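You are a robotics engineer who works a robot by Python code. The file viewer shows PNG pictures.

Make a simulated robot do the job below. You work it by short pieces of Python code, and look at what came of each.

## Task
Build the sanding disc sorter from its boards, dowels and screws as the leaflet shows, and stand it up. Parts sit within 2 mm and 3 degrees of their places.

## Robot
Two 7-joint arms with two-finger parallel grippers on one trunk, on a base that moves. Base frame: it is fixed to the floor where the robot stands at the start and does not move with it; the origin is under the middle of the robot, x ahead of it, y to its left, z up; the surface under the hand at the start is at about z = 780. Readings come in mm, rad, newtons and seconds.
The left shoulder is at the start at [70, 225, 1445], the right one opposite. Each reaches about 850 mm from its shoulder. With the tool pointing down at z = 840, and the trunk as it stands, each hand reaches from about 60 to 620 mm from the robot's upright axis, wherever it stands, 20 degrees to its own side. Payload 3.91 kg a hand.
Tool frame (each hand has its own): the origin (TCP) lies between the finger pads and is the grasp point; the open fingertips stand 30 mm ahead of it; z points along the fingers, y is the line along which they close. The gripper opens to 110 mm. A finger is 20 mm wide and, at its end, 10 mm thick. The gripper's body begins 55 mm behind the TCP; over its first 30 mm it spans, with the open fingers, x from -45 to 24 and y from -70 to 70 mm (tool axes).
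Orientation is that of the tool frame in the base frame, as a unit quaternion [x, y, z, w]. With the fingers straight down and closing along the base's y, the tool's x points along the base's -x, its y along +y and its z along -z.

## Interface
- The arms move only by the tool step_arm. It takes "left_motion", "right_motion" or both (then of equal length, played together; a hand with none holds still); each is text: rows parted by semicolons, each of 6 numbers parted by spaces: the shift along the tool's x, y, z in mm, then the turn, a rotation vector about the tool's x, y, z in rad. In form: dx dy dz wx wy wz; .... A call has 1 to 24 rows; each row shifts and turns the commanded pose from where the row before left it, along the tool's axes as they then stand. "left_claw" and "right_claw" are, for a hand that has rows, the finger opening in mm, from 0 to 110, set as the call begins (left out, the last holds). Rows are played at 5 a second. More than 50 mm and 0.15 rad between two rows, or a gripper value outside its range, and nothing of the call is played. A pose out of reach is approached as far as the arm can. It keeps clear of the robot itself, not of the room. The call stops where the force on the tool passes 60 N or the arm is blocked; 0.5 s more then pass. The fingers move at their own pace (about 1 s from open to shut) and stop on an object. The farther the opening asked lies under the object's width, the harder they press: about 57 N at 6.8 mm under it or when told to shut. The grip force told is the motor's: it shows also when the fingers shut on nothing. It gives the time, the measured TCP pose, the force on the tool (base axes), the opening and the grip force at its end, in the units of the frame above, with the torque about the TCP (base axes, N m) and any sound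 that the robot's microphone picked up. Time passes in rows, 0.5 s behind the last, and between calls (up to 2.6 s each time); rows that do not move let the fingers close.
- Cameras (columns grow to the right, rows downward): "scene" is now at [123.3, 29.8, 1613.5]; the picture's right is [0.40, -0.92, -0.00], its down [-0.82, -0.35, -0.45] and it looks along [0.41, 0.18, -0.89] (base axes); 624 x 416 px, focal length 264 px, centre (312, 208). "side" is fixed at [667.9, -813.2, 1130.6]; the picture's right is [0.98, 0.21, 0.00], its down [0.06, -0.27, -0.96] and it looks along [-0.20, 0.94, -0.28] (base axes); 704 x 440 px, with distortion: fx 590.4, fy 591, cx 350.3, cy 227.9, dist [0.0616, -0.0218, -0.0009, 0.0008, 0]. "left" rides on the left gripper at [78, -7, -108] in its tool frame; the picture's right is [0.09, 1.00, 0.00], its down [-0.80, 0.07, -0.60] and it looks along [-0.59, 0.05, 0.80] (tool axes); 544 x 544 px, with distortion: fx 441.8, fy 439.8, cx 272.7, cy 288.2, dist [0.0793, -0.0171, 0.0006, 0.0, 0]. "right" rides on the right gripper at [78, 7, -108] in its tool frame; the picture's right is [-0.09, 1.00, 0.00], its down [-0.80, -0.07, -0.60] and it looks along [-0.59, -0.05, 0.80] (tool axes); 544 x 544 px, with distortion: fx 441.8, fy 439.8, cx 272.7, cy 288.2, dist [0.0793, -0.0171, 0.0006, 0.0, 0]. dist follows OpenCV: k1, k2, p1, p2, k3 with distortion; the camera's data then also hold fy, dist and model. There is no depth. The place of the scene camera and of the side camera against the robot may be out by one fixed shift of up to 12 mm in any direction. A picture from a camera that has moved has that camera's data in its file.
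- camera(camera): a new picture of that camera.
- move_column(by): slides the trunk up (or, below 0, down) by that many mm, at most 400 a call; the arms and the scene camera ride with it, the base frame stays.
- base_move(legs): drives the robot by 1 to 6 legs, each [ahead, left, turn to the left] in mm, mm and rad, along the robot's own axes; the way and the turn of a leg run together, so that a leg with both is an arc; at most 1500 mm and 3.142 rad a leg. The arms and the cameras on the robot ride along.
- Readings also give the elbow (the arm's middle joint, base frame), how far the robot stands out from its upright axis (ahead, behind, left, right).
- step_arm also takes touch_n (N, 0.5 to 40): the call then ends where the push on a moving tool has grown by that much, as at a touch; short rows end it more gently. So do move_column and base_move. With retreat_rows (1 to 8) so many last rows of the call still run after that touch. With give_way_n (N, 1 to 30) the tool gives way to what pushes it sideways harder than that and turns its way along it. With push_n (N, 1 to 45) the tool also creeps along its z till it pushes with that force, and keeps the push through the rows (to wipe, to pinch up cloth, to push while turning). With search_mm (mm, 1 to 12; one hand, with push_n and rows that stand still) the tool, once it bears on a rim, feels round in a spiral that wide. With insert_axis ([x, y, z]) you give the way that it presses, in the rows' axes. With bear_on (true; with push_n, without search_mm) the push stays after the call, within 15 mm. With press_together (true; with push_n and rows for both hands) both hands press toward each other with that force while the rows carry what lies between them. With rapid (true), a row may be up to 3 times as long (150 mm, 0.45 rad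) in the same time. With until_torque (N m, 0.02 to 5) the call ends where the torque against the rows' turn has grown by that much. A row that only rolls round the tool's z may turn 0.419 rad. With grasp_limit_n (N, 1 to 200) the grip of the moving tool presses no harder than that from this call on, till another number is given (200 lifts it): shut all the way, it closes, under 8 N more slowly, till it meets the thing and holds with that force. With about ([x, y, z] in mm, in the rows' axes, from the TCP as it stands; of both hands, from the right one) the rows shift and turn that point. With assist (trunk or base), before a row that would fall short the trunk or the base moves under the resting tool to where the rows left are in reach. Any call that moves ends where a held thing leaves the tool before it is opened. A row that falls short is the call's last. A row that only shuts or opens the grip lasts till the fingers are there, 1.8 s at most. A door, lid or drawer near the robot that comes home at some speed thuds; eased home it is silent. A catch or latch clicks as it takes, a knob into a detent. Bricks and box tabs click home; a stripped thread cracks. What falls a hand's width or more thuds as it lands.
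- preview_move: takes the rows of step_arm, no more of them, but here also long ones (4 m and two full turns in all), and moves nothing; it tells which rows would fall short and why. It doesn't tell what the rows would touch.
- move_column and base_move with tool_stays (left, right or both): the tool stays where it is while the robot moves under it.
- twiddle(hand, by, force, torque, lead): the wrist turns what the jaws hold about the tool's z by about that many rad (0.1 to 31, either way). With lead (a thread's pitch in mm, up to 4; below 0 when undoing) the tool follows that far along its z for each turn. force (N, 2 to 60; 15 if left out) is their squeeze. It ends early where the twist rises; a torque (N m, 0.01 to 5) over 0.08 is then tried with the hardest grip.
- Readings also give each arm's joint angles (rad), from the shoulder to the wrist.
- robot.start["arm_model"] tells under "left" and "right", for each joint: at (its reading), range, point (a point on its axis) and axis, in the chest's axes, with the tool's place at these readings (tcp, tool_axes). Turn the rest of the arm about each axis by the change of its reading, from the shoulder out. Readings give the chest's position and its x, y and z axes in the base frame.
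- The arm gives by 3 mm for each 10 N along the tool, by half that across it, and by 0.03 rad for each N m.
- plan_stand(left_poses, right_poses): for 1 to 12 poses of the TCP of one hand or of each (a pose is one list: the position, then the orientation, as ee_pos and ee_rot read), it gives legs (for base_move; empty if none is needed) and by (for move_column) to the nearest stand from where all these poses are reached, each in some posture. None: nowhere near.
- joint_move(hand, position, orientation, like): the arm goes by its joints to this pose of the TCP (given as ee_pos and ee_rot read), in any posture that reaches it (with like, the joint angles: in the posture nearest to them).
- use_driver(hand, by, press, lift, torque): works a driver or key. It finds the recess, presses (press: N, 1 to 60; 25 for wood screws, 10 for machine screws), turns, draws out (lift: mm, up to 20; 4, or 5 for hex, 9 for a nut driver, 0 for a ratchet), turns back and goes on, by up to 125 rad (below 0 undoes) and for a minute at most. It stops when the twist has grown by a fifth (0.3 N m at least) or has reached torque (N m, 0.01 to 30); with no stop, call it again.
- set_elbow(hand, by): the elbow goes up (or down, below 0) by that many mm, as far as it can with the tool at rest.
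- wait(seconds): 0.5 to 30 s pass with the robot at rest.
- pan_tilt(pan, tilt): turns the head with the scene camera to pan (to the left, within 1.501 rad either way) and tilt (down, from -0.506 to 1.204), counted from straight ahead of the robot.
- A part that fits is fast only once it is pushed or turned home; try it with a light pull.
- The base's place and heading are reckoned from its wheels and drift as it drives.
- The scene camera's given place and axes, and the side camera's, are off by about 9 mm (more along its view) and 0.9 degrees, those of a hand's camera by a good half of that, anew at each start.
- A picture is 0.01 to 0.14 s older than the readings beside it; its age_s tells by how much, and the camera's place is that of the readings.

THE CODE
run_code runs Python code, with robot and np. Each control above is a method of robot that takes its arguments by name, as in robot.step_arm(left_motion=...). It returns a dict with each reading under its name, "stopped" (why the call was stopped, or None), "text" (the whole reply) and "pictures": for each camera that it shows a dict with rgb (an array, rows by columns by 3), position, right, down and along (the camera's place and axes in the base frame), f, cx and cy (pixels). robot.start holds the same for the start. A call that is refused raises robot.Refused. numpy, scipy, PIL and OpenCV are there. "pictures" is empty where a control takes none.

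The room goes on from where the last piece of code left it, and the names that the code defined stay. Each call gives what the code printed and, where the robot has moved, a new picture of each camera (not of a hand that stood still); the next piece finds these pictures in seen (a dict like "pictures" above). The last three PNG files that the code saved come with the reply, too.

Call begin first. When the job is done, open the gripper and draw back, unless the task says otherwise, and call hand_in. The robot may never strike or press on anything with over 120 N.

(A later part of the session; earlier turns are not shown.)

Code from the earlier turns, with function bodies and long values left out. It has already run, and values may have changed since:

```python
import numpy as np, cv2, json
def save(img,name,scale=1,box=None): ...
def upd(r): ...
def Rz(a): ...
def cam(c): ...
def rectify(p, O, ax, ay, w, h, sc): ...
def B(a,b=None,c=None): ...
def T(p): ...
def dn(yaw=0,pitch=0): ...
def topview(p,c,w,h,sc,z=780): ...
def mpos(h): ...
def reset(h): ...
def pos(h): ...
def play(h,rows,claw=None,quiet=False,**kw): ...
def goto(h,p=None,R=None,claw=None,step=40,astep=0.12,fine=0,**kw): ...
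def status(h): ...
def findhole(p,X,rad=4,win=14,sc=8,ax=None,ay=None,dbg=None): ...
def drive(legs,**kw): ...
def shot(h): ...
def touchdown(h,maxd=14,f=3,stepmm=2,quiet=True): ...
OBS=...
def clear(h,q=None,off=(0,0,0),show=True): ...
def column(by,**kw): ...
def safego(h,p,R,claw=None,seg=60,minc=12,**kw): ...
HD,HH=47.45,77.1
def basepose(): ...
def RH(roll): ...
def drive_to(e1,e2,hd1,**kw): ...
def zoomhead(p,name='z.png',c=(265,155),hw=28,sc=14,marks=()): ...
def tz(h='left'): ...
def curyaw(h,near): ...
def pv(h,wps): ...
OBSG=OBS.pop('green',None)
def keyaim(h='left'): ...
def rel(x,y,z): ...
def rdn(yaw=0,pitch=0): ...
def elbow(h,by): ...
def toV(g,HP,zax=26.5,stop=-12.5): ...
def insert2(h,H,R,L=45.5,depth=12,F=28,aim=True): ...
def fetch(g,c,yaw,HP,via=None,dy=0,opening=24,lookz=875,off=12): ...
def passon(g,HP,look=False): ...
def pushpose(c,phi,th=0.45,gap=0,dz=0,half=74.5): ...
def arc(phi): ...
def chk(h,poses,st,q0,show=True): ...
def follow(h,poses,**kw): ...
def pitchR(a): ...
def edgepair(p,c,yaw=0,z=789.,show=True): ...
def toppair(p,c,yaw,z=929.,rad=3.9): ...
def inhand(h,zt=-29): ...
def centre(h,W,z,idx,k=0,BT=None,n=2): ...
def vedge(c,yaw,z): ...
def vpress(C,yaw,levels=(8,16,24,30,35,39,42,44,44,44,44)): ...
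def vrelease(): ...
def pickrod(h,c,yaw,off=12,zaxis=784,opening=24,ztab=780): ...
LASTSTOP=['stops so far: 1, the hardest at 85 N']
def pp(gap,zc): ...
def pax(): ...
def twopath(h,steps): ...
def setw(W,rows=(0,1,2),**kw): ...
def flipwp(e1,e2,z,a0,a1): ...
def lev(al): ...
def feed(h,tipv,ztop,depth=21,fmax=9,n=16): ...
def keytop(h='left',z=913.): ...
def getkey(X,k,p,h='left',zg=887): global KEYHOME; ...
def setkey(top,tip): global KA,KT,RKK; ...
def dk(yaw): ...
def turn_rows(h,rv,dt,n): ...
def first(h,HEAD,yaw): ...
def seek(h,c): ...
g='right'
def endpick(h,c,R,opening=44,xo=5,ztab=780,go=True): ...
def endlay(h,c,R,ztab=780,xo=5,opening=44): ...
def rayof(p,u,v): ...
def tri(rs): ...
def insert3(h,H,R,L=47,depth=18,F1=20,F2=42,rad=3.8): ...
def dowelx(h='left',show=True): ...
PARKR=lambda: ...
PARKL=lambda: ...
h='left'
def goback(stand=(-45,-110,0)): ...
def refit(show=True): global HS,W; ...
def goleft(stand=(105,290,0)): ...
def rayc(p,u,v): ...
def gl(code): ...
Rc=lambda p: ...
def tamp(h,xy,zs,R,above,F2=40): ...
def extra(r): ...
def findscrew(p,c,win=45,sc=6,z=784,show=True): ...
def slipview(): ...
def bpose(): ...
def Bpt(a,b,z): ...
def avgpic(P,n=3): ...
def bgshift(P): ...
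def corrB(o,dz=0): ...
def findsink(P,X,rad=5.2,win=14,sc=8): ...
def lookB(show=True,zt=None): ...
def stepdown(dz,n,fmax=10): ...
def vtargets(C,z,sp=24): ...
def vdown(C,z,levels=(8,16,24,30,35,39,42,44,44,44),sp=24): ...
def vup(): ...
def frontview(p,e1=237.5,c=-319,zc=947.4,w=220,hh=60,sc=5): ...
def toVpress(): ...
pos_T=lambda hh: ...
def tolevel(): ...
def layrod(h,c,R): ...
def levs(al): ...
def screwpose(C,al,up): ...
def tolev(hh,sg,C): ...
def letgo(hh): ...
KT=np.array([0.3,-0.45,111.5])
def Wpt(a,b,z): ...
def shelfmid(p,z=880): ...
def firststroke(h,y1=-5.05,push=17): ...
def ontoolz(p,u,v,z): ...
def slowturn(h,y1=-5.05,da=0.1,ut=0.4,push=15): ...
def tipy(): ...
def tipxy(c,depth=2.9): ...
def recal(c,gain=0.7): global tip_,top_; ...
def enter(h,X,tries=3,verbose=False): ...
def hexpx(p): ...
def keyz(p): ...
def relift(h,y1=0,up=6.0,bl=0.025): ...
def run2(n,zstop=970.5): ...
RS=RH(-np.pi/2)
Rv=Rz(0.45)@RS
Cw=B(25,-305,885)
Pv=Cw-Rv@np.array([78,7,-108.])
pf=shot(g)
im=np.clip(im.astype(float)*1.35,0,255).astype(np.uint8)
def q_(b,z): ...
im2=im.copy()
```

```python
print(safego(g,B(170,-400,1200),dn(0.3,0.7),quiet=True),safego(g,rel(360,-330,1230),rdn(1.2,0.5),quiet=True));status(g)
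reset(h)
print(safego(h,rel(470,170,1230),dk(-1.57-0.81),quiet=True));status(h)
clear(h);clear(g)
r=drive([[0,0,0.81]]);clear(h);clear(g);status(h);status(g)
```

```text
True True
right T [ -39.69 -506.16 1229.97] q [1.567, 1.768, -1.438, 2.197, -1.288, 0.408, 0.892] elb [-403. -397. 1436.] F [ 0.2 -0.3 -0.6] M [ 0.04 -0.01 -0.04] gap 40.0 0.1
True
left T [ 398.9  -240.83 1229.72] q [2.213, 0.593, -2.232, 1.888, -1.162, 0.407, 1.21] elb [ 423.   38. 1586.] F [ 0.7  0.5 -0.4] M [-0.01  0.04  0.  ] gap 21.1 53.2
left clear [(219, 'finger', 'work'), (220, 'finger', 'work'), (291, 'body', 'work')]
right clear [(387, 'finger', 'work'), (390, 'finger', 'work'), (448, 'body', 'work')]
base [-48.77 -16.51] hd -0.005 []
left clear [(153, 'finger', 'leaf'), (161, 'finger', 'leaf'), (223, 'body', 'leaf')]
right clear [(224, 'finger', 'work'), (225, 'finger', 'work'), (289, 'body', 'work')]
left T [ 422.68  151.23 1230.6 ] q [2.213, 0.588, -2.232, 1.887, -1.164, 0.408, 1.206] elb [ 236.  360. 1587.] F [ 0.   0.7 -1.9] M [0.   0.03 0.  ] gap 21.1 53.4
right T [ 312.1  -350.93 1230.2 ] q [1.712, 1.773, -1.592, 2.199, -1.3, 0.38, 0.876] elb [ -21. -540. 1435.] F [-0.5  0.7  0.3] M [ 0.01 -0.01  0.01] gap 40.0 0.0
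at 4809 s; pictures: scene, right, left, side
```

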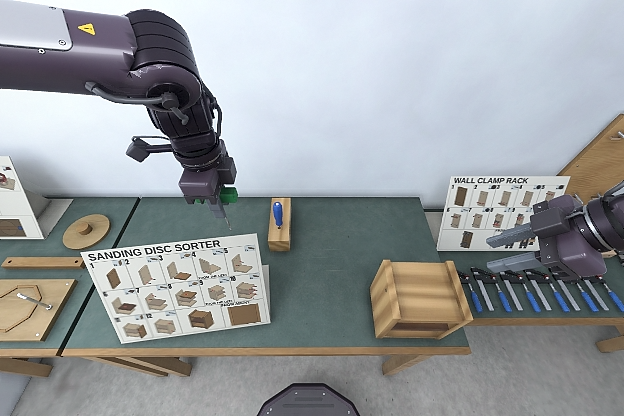

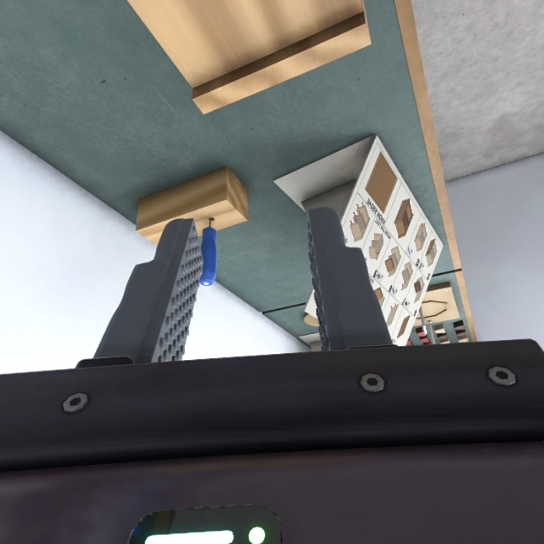

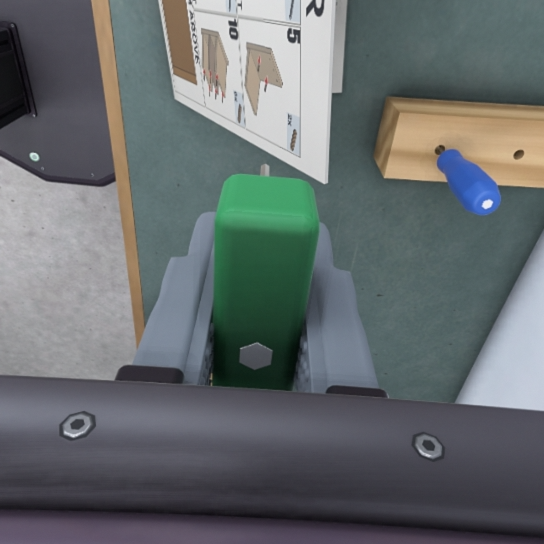

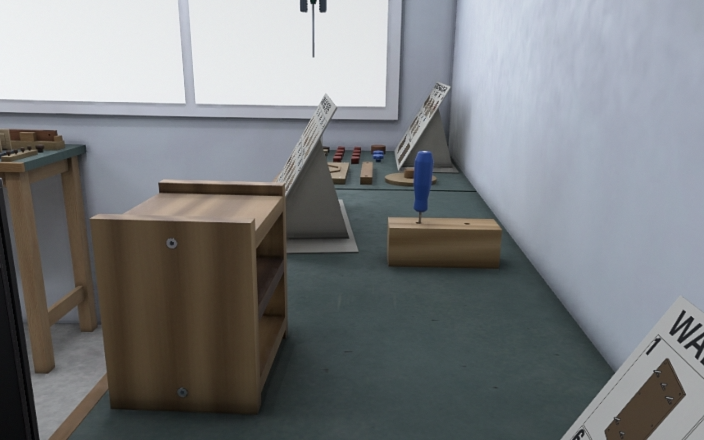

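```python
r=drive_to(90,-30,0);clear(h);clear(g)
Rk=dk(-np.pi/2)
assert safego(h,B(600,130,1200),Rk,quiet=True)
assert safego(h,B(686,94,1150),Rk,quiet=True)
r=column(-80);status(h);clear('right')
p=shot(h);dbg=[];f=findhole(p,B(692,90,848),5.3,25,dbg=dbg);print(None if f is None else (T(f[0]),f[1:]),T(p['tp']+p['tR']@KT),keyz(p))
save(topview(p,(660,94),120,200,4,848),'tv.png')
```

```text
base [ 89.19 -28.13] hd -0.004 []
left clear [(168, 'finger', 'leaf'), (172, 'body', 'wall'), (187, 'finger', 'leaf')]
right clear [(222, 'finger', 'work'), (229, 'finger', 'work'), (269, 'finger', 'nleaf')]
left T [ 685.43   95.72 1071.5 ] q [1.85, 0.234, -2.203, 1.196, -1.134, 0.44, 0.979] elb [ 448.  253. 1432.] F [-0.6  0.3 -0.8] M [ 0.04 -0.02 -0.06] gap 21.1 52.4
right clear [(144, 'finger', 'work'), (153, 'finger', 'work'), (209, 'body', 'work')]
(array([695.08,  86.97, 848.  ]), (np.float64(5.228879318145877), np.float64(0.063804653449681))) [685.63  93.95 968.75] 0.026189902863389847
at 4817 s; pictures: scene, right, left, side, tv.png
```

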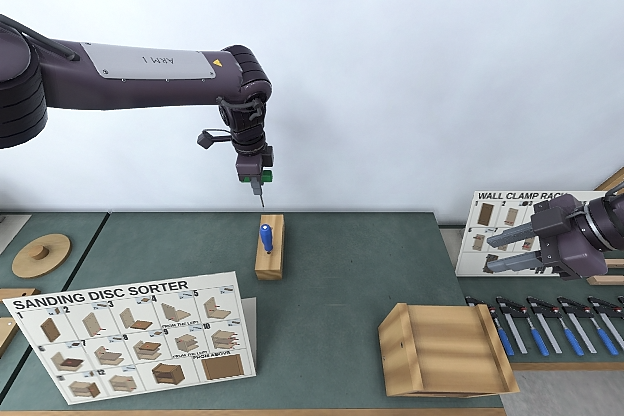

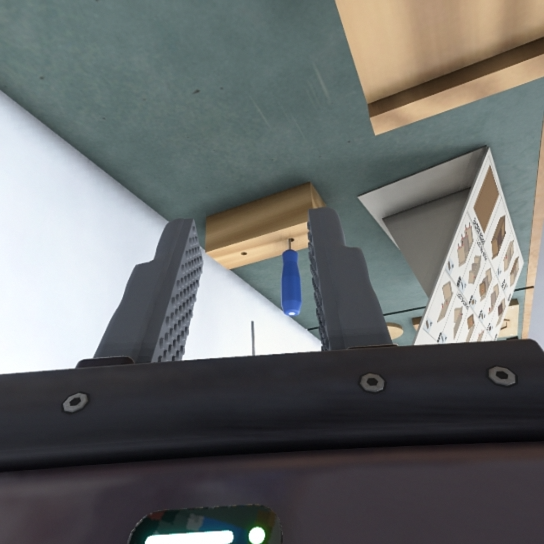

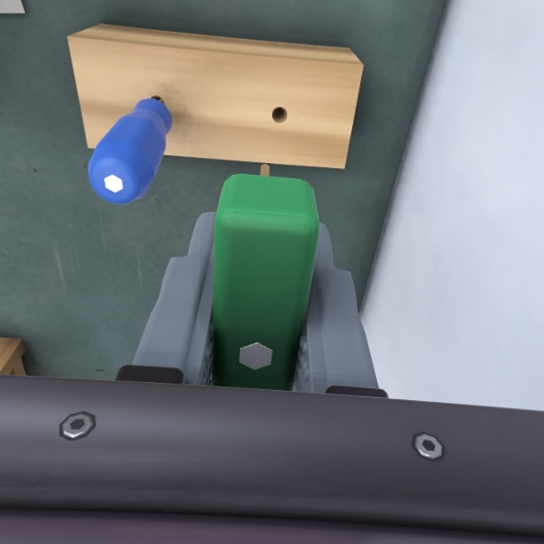

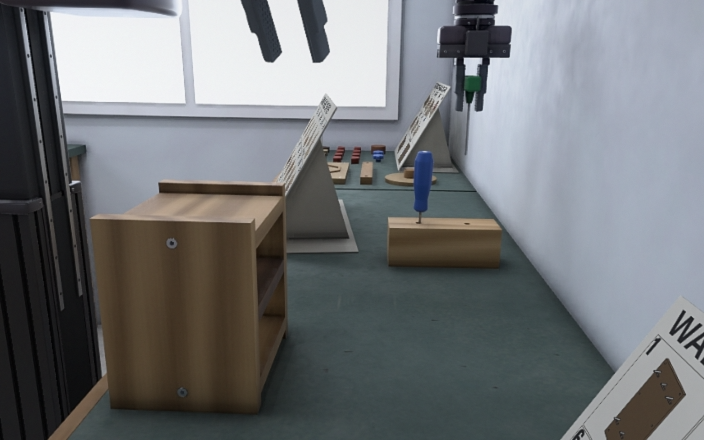

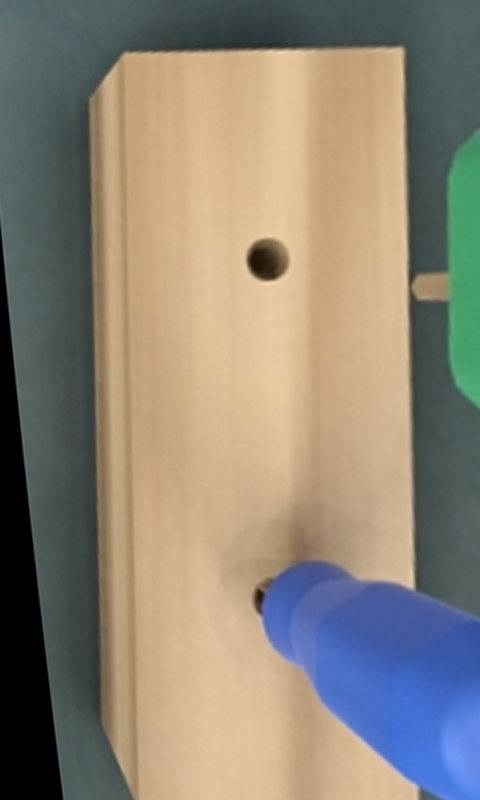

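```python
d=f[0]-(p['tp']+p['tR']@KT);d[2]=0
t=pos(h)+d
r=goto(h,np.r_[t[:2],1000],Rk,step=20,fine=1,quiet=True)
p=shot(h);f2=findhole(p,f[0],5.3,14);print(None if f2 is None else T(f2[0]),T(p['tp']+p['tR']@KT))
if f2 is not None:
    d=f2[0]-(p['tp']+p['tR']@KT);d[2]=0;t=pos(h)+d
r=goto(h,np.r_[t[:2],959],Rk,step=15,fine=1,quiet=True)
p=shot(h);zoomhead(p,c=(265,163));print(T(p['tp']+p['tR']@KT))
r=goto(h,np.r_[t[:2],895],Rk,step=8,touch_n=4,quiet=True);print(extra(r));status(h)
```

```text
[695.61  86.37 848.  ] [694.11  87.25 897.24]
[695.94  87.07 854.85]
[]
left T [695.67  87.83 895.28] q [1.384, 0.038, -2.19, 0.67, -1.011, 0.335, 0.796] elb [ 455.  192. 1296.] F [ 0.5  0.2 -0.6] M [ 0.   -0.03  0.01] gap 21.1 52.7
at 4824 s; pictures: scene, left, side, z.png
```

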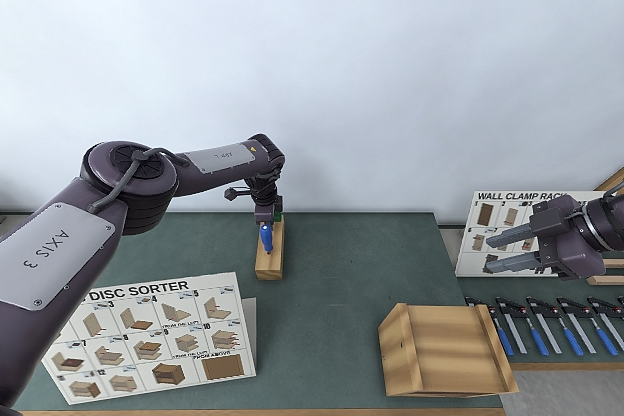

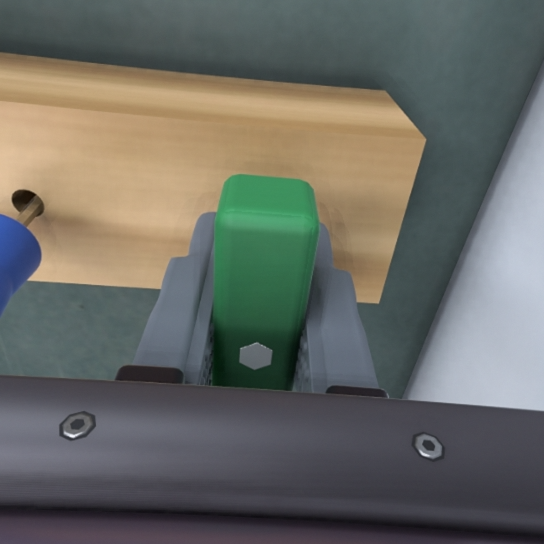

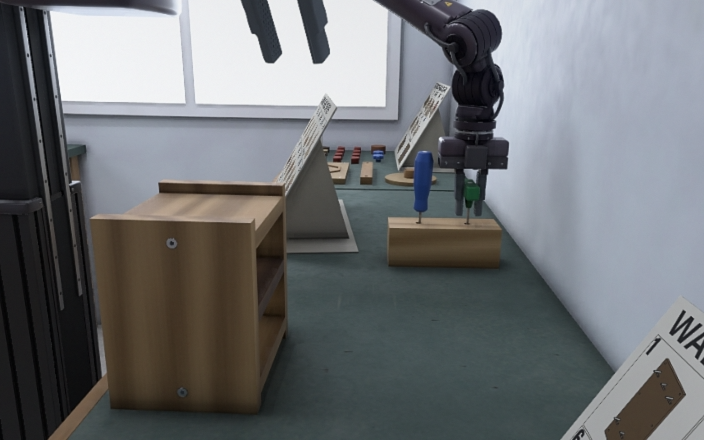

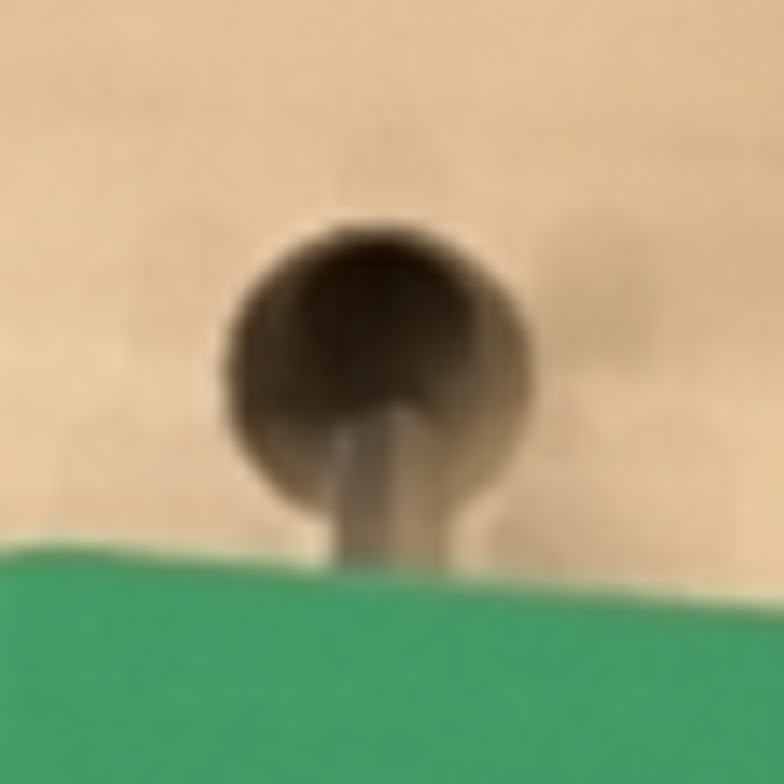

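```python
r=touchdown(h,10,2.5,1.0);print(extra(r),T(mpos(h)),tz(h),T(r['left_contact_force']))
r=play(h,[[0,0,-0.4,0,0,0]],quiet=True)
r=play(h,[[0]*6]*5,claw=38,quiet=True);reset(h)
r=goto(h,pos(h)+[0,0,60],None,step=12,touch_n=5,quiet=True);print(extra(r))
r=goto(h,B(690,95,1020),dn(-np.pi/2),quiet=True);status(h)
OBS['green']=OBSG
```

```text
["stopped in row 9 (left hand): the force on the tool changed by as much as was asked; the commanded pose now lies on the row's line, as far along as the tool got"] [695.56  86.53 890.1 ] 786.669015634167 [ 0.03 -0.41 -0.4 ]
[]
left T [ 689.84   94.71 1019.6 ] q [1.644, 0.239, -2.039, 1.047, -1.208, 0.279, 0.84] elb [ 455.  251. 1376.] F [-0.3 -0.1  0.4] M [ 0.01  0.06 -0.01] gap 38.1 0.1
at 4832 s; pictures: scene, left, side
```

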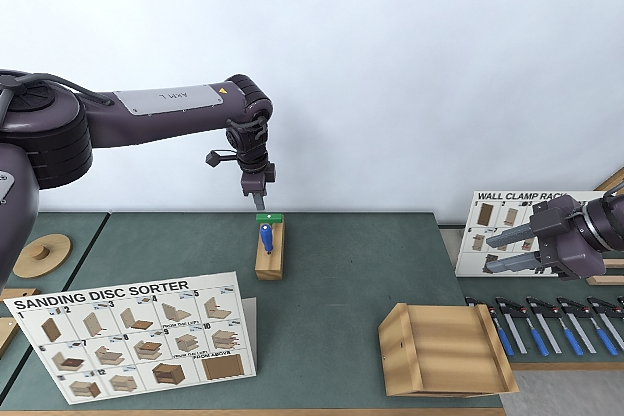

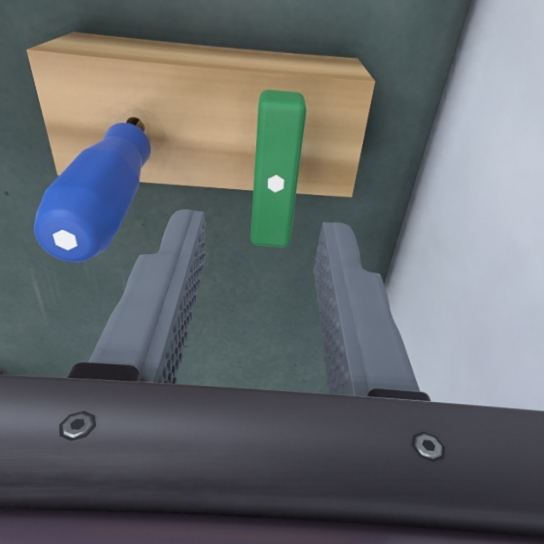

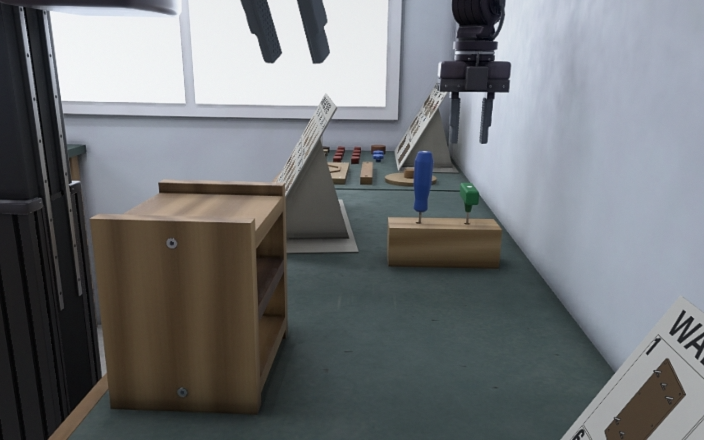

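```python
r=column(80)
print(safego(h,B(640,170,1200),dn(-np.pi/2),claw=100,quiet=True));status(h);clear(h)
r=play(g,[[0]*6]*4,claw=100,quiet=True)
pl=shot(h);save(pl['rgb'],'l.png')
s0=robot.start['pictures']['side']['rgb'];s1=cam('side')['rgb']
save(np.vstack([s0,s1]),'cmp.png')
```

```text
True
left T [ 639.58  169.74 1199.97] q [1.936, 0.565, -2.059, 1.491, -1.307, 0.325, 0.897] elb [ 409.  341. 1527.] F [ 0.2  0.3 -1.5] M [0.01 0.02 0.02] gap 99.5 0.0
left clear [(96, 'body', 'wall'), (109, 'finger', 'wall'), (123, 'wrist', 'wall')]
at 4840 s; pictures: scene, right, left, side, l.png, cmp.png
```

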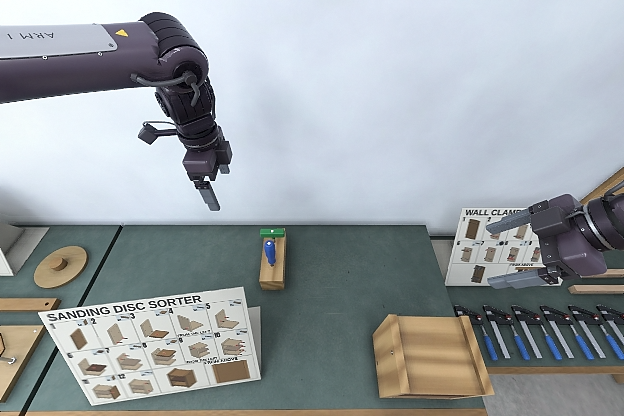

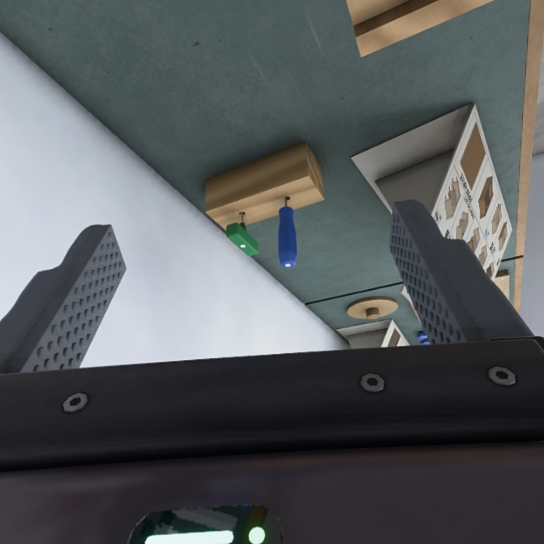

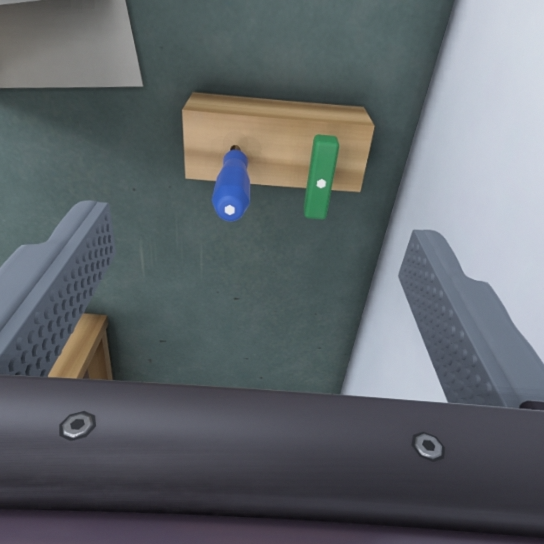

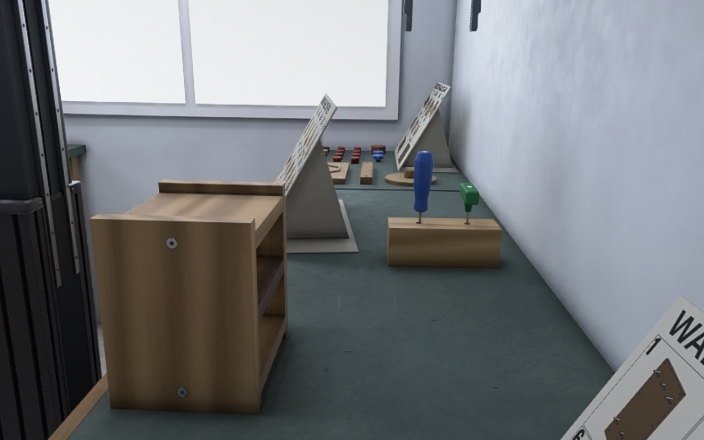

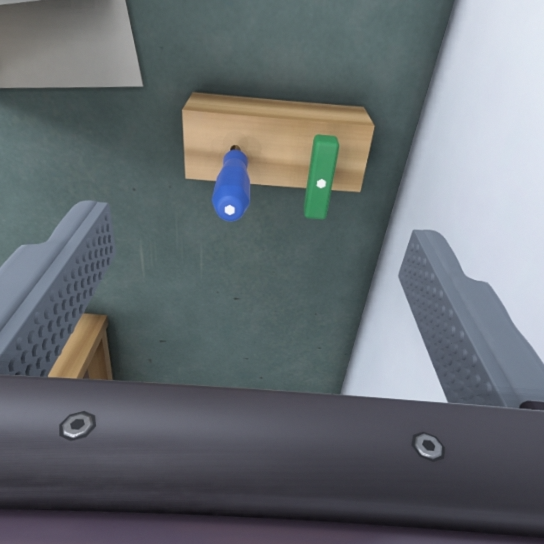

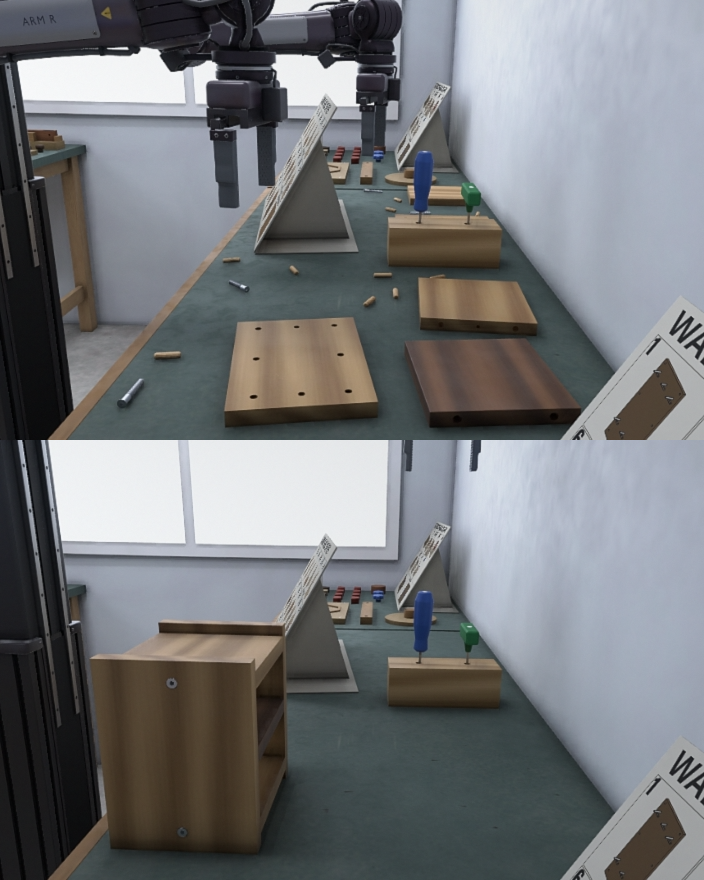

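```python
r=drive([[-350,0,0]]);clear(h);clear(g)
r=upd(robot.pan_tilt(pan=-0.15,tilt=0.85))
r=upd(robot.wait(seconds=3));print(extra(r));status(h);status(g)
ps=cam('scene');save(cv2.resize(ps['rgb'],None,fx=2,fy=2,interpolation=cv2.INTER_CUBIC),'s.png');print(LASTSTOP)
```

```text
base [-255.83  -32.01] hd 0.004 []
left clear [(164, 'finger', 'leaf'), (227, 'body', 'leaf'), (250, 'finger', 'leaf')]
right clear [(252, 'finger', 'work'), (313, 'finger', 'work'), (320, 'body', 'work')]
[]
left T [ 292.7   170.03 1201.8 ] q [1.937, 0.567, -2.058, 1.492, -1.311, 0.325, 0.897] elb [  66.  345. 1525.] F [-0.4 -0.6  0.3] M [ 0.02 -0.01  0.  ] gap 99.5 0.0
right T [ 105.22 -357.44 1232.5 ] q [1.676, 1.772, -1.555, 2.203, -1.293, 0.389, 0.885] elb [-223. -552. 1440.] F [-0.3  0.   0.6] M [0.   0.03 0.01] gap 99.9 0.1
['stops so far: 3, the hardest at 85 N']
at 4847 s; pictures: scene, right, left, side, s.png
```

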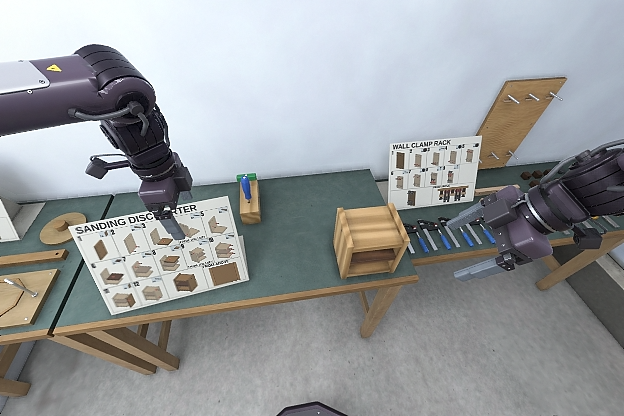

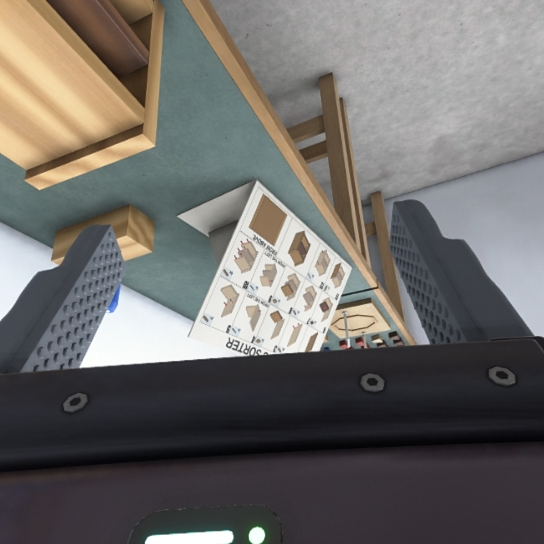

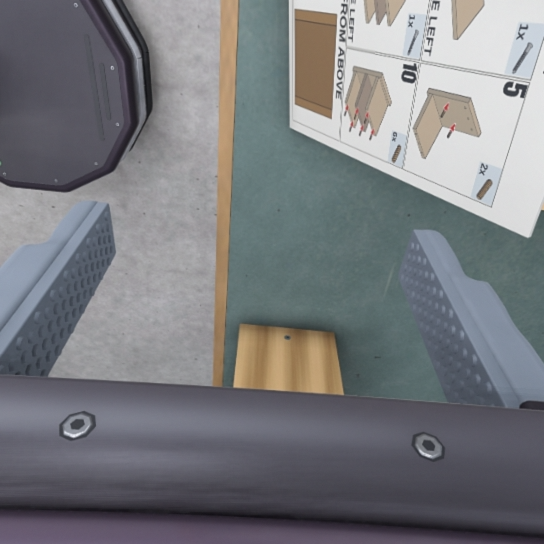

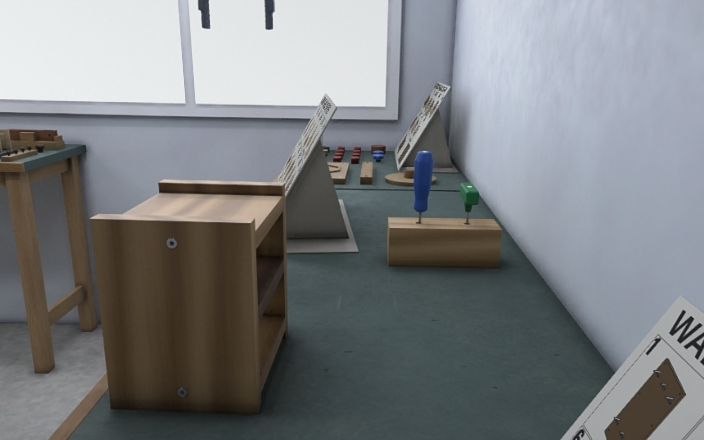

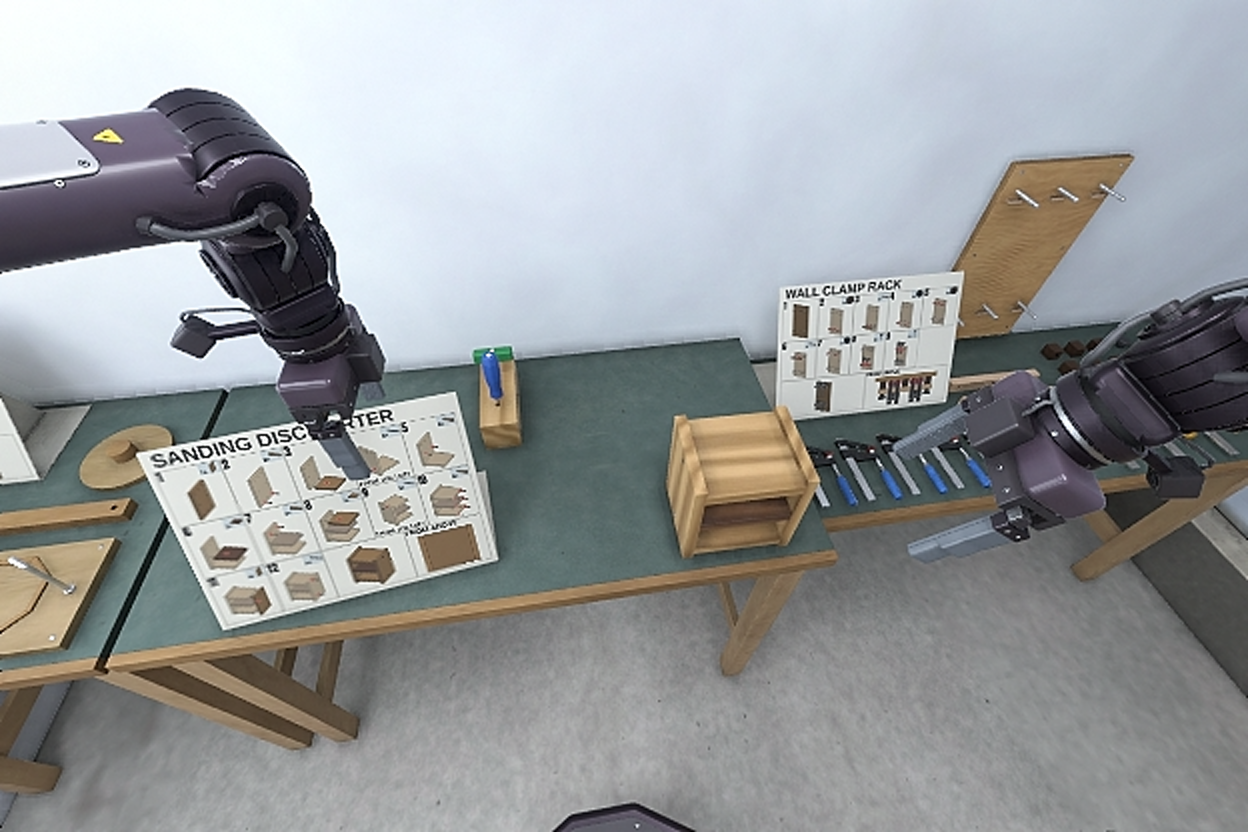

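Request:
hand_in()

```text
Handed in.
```

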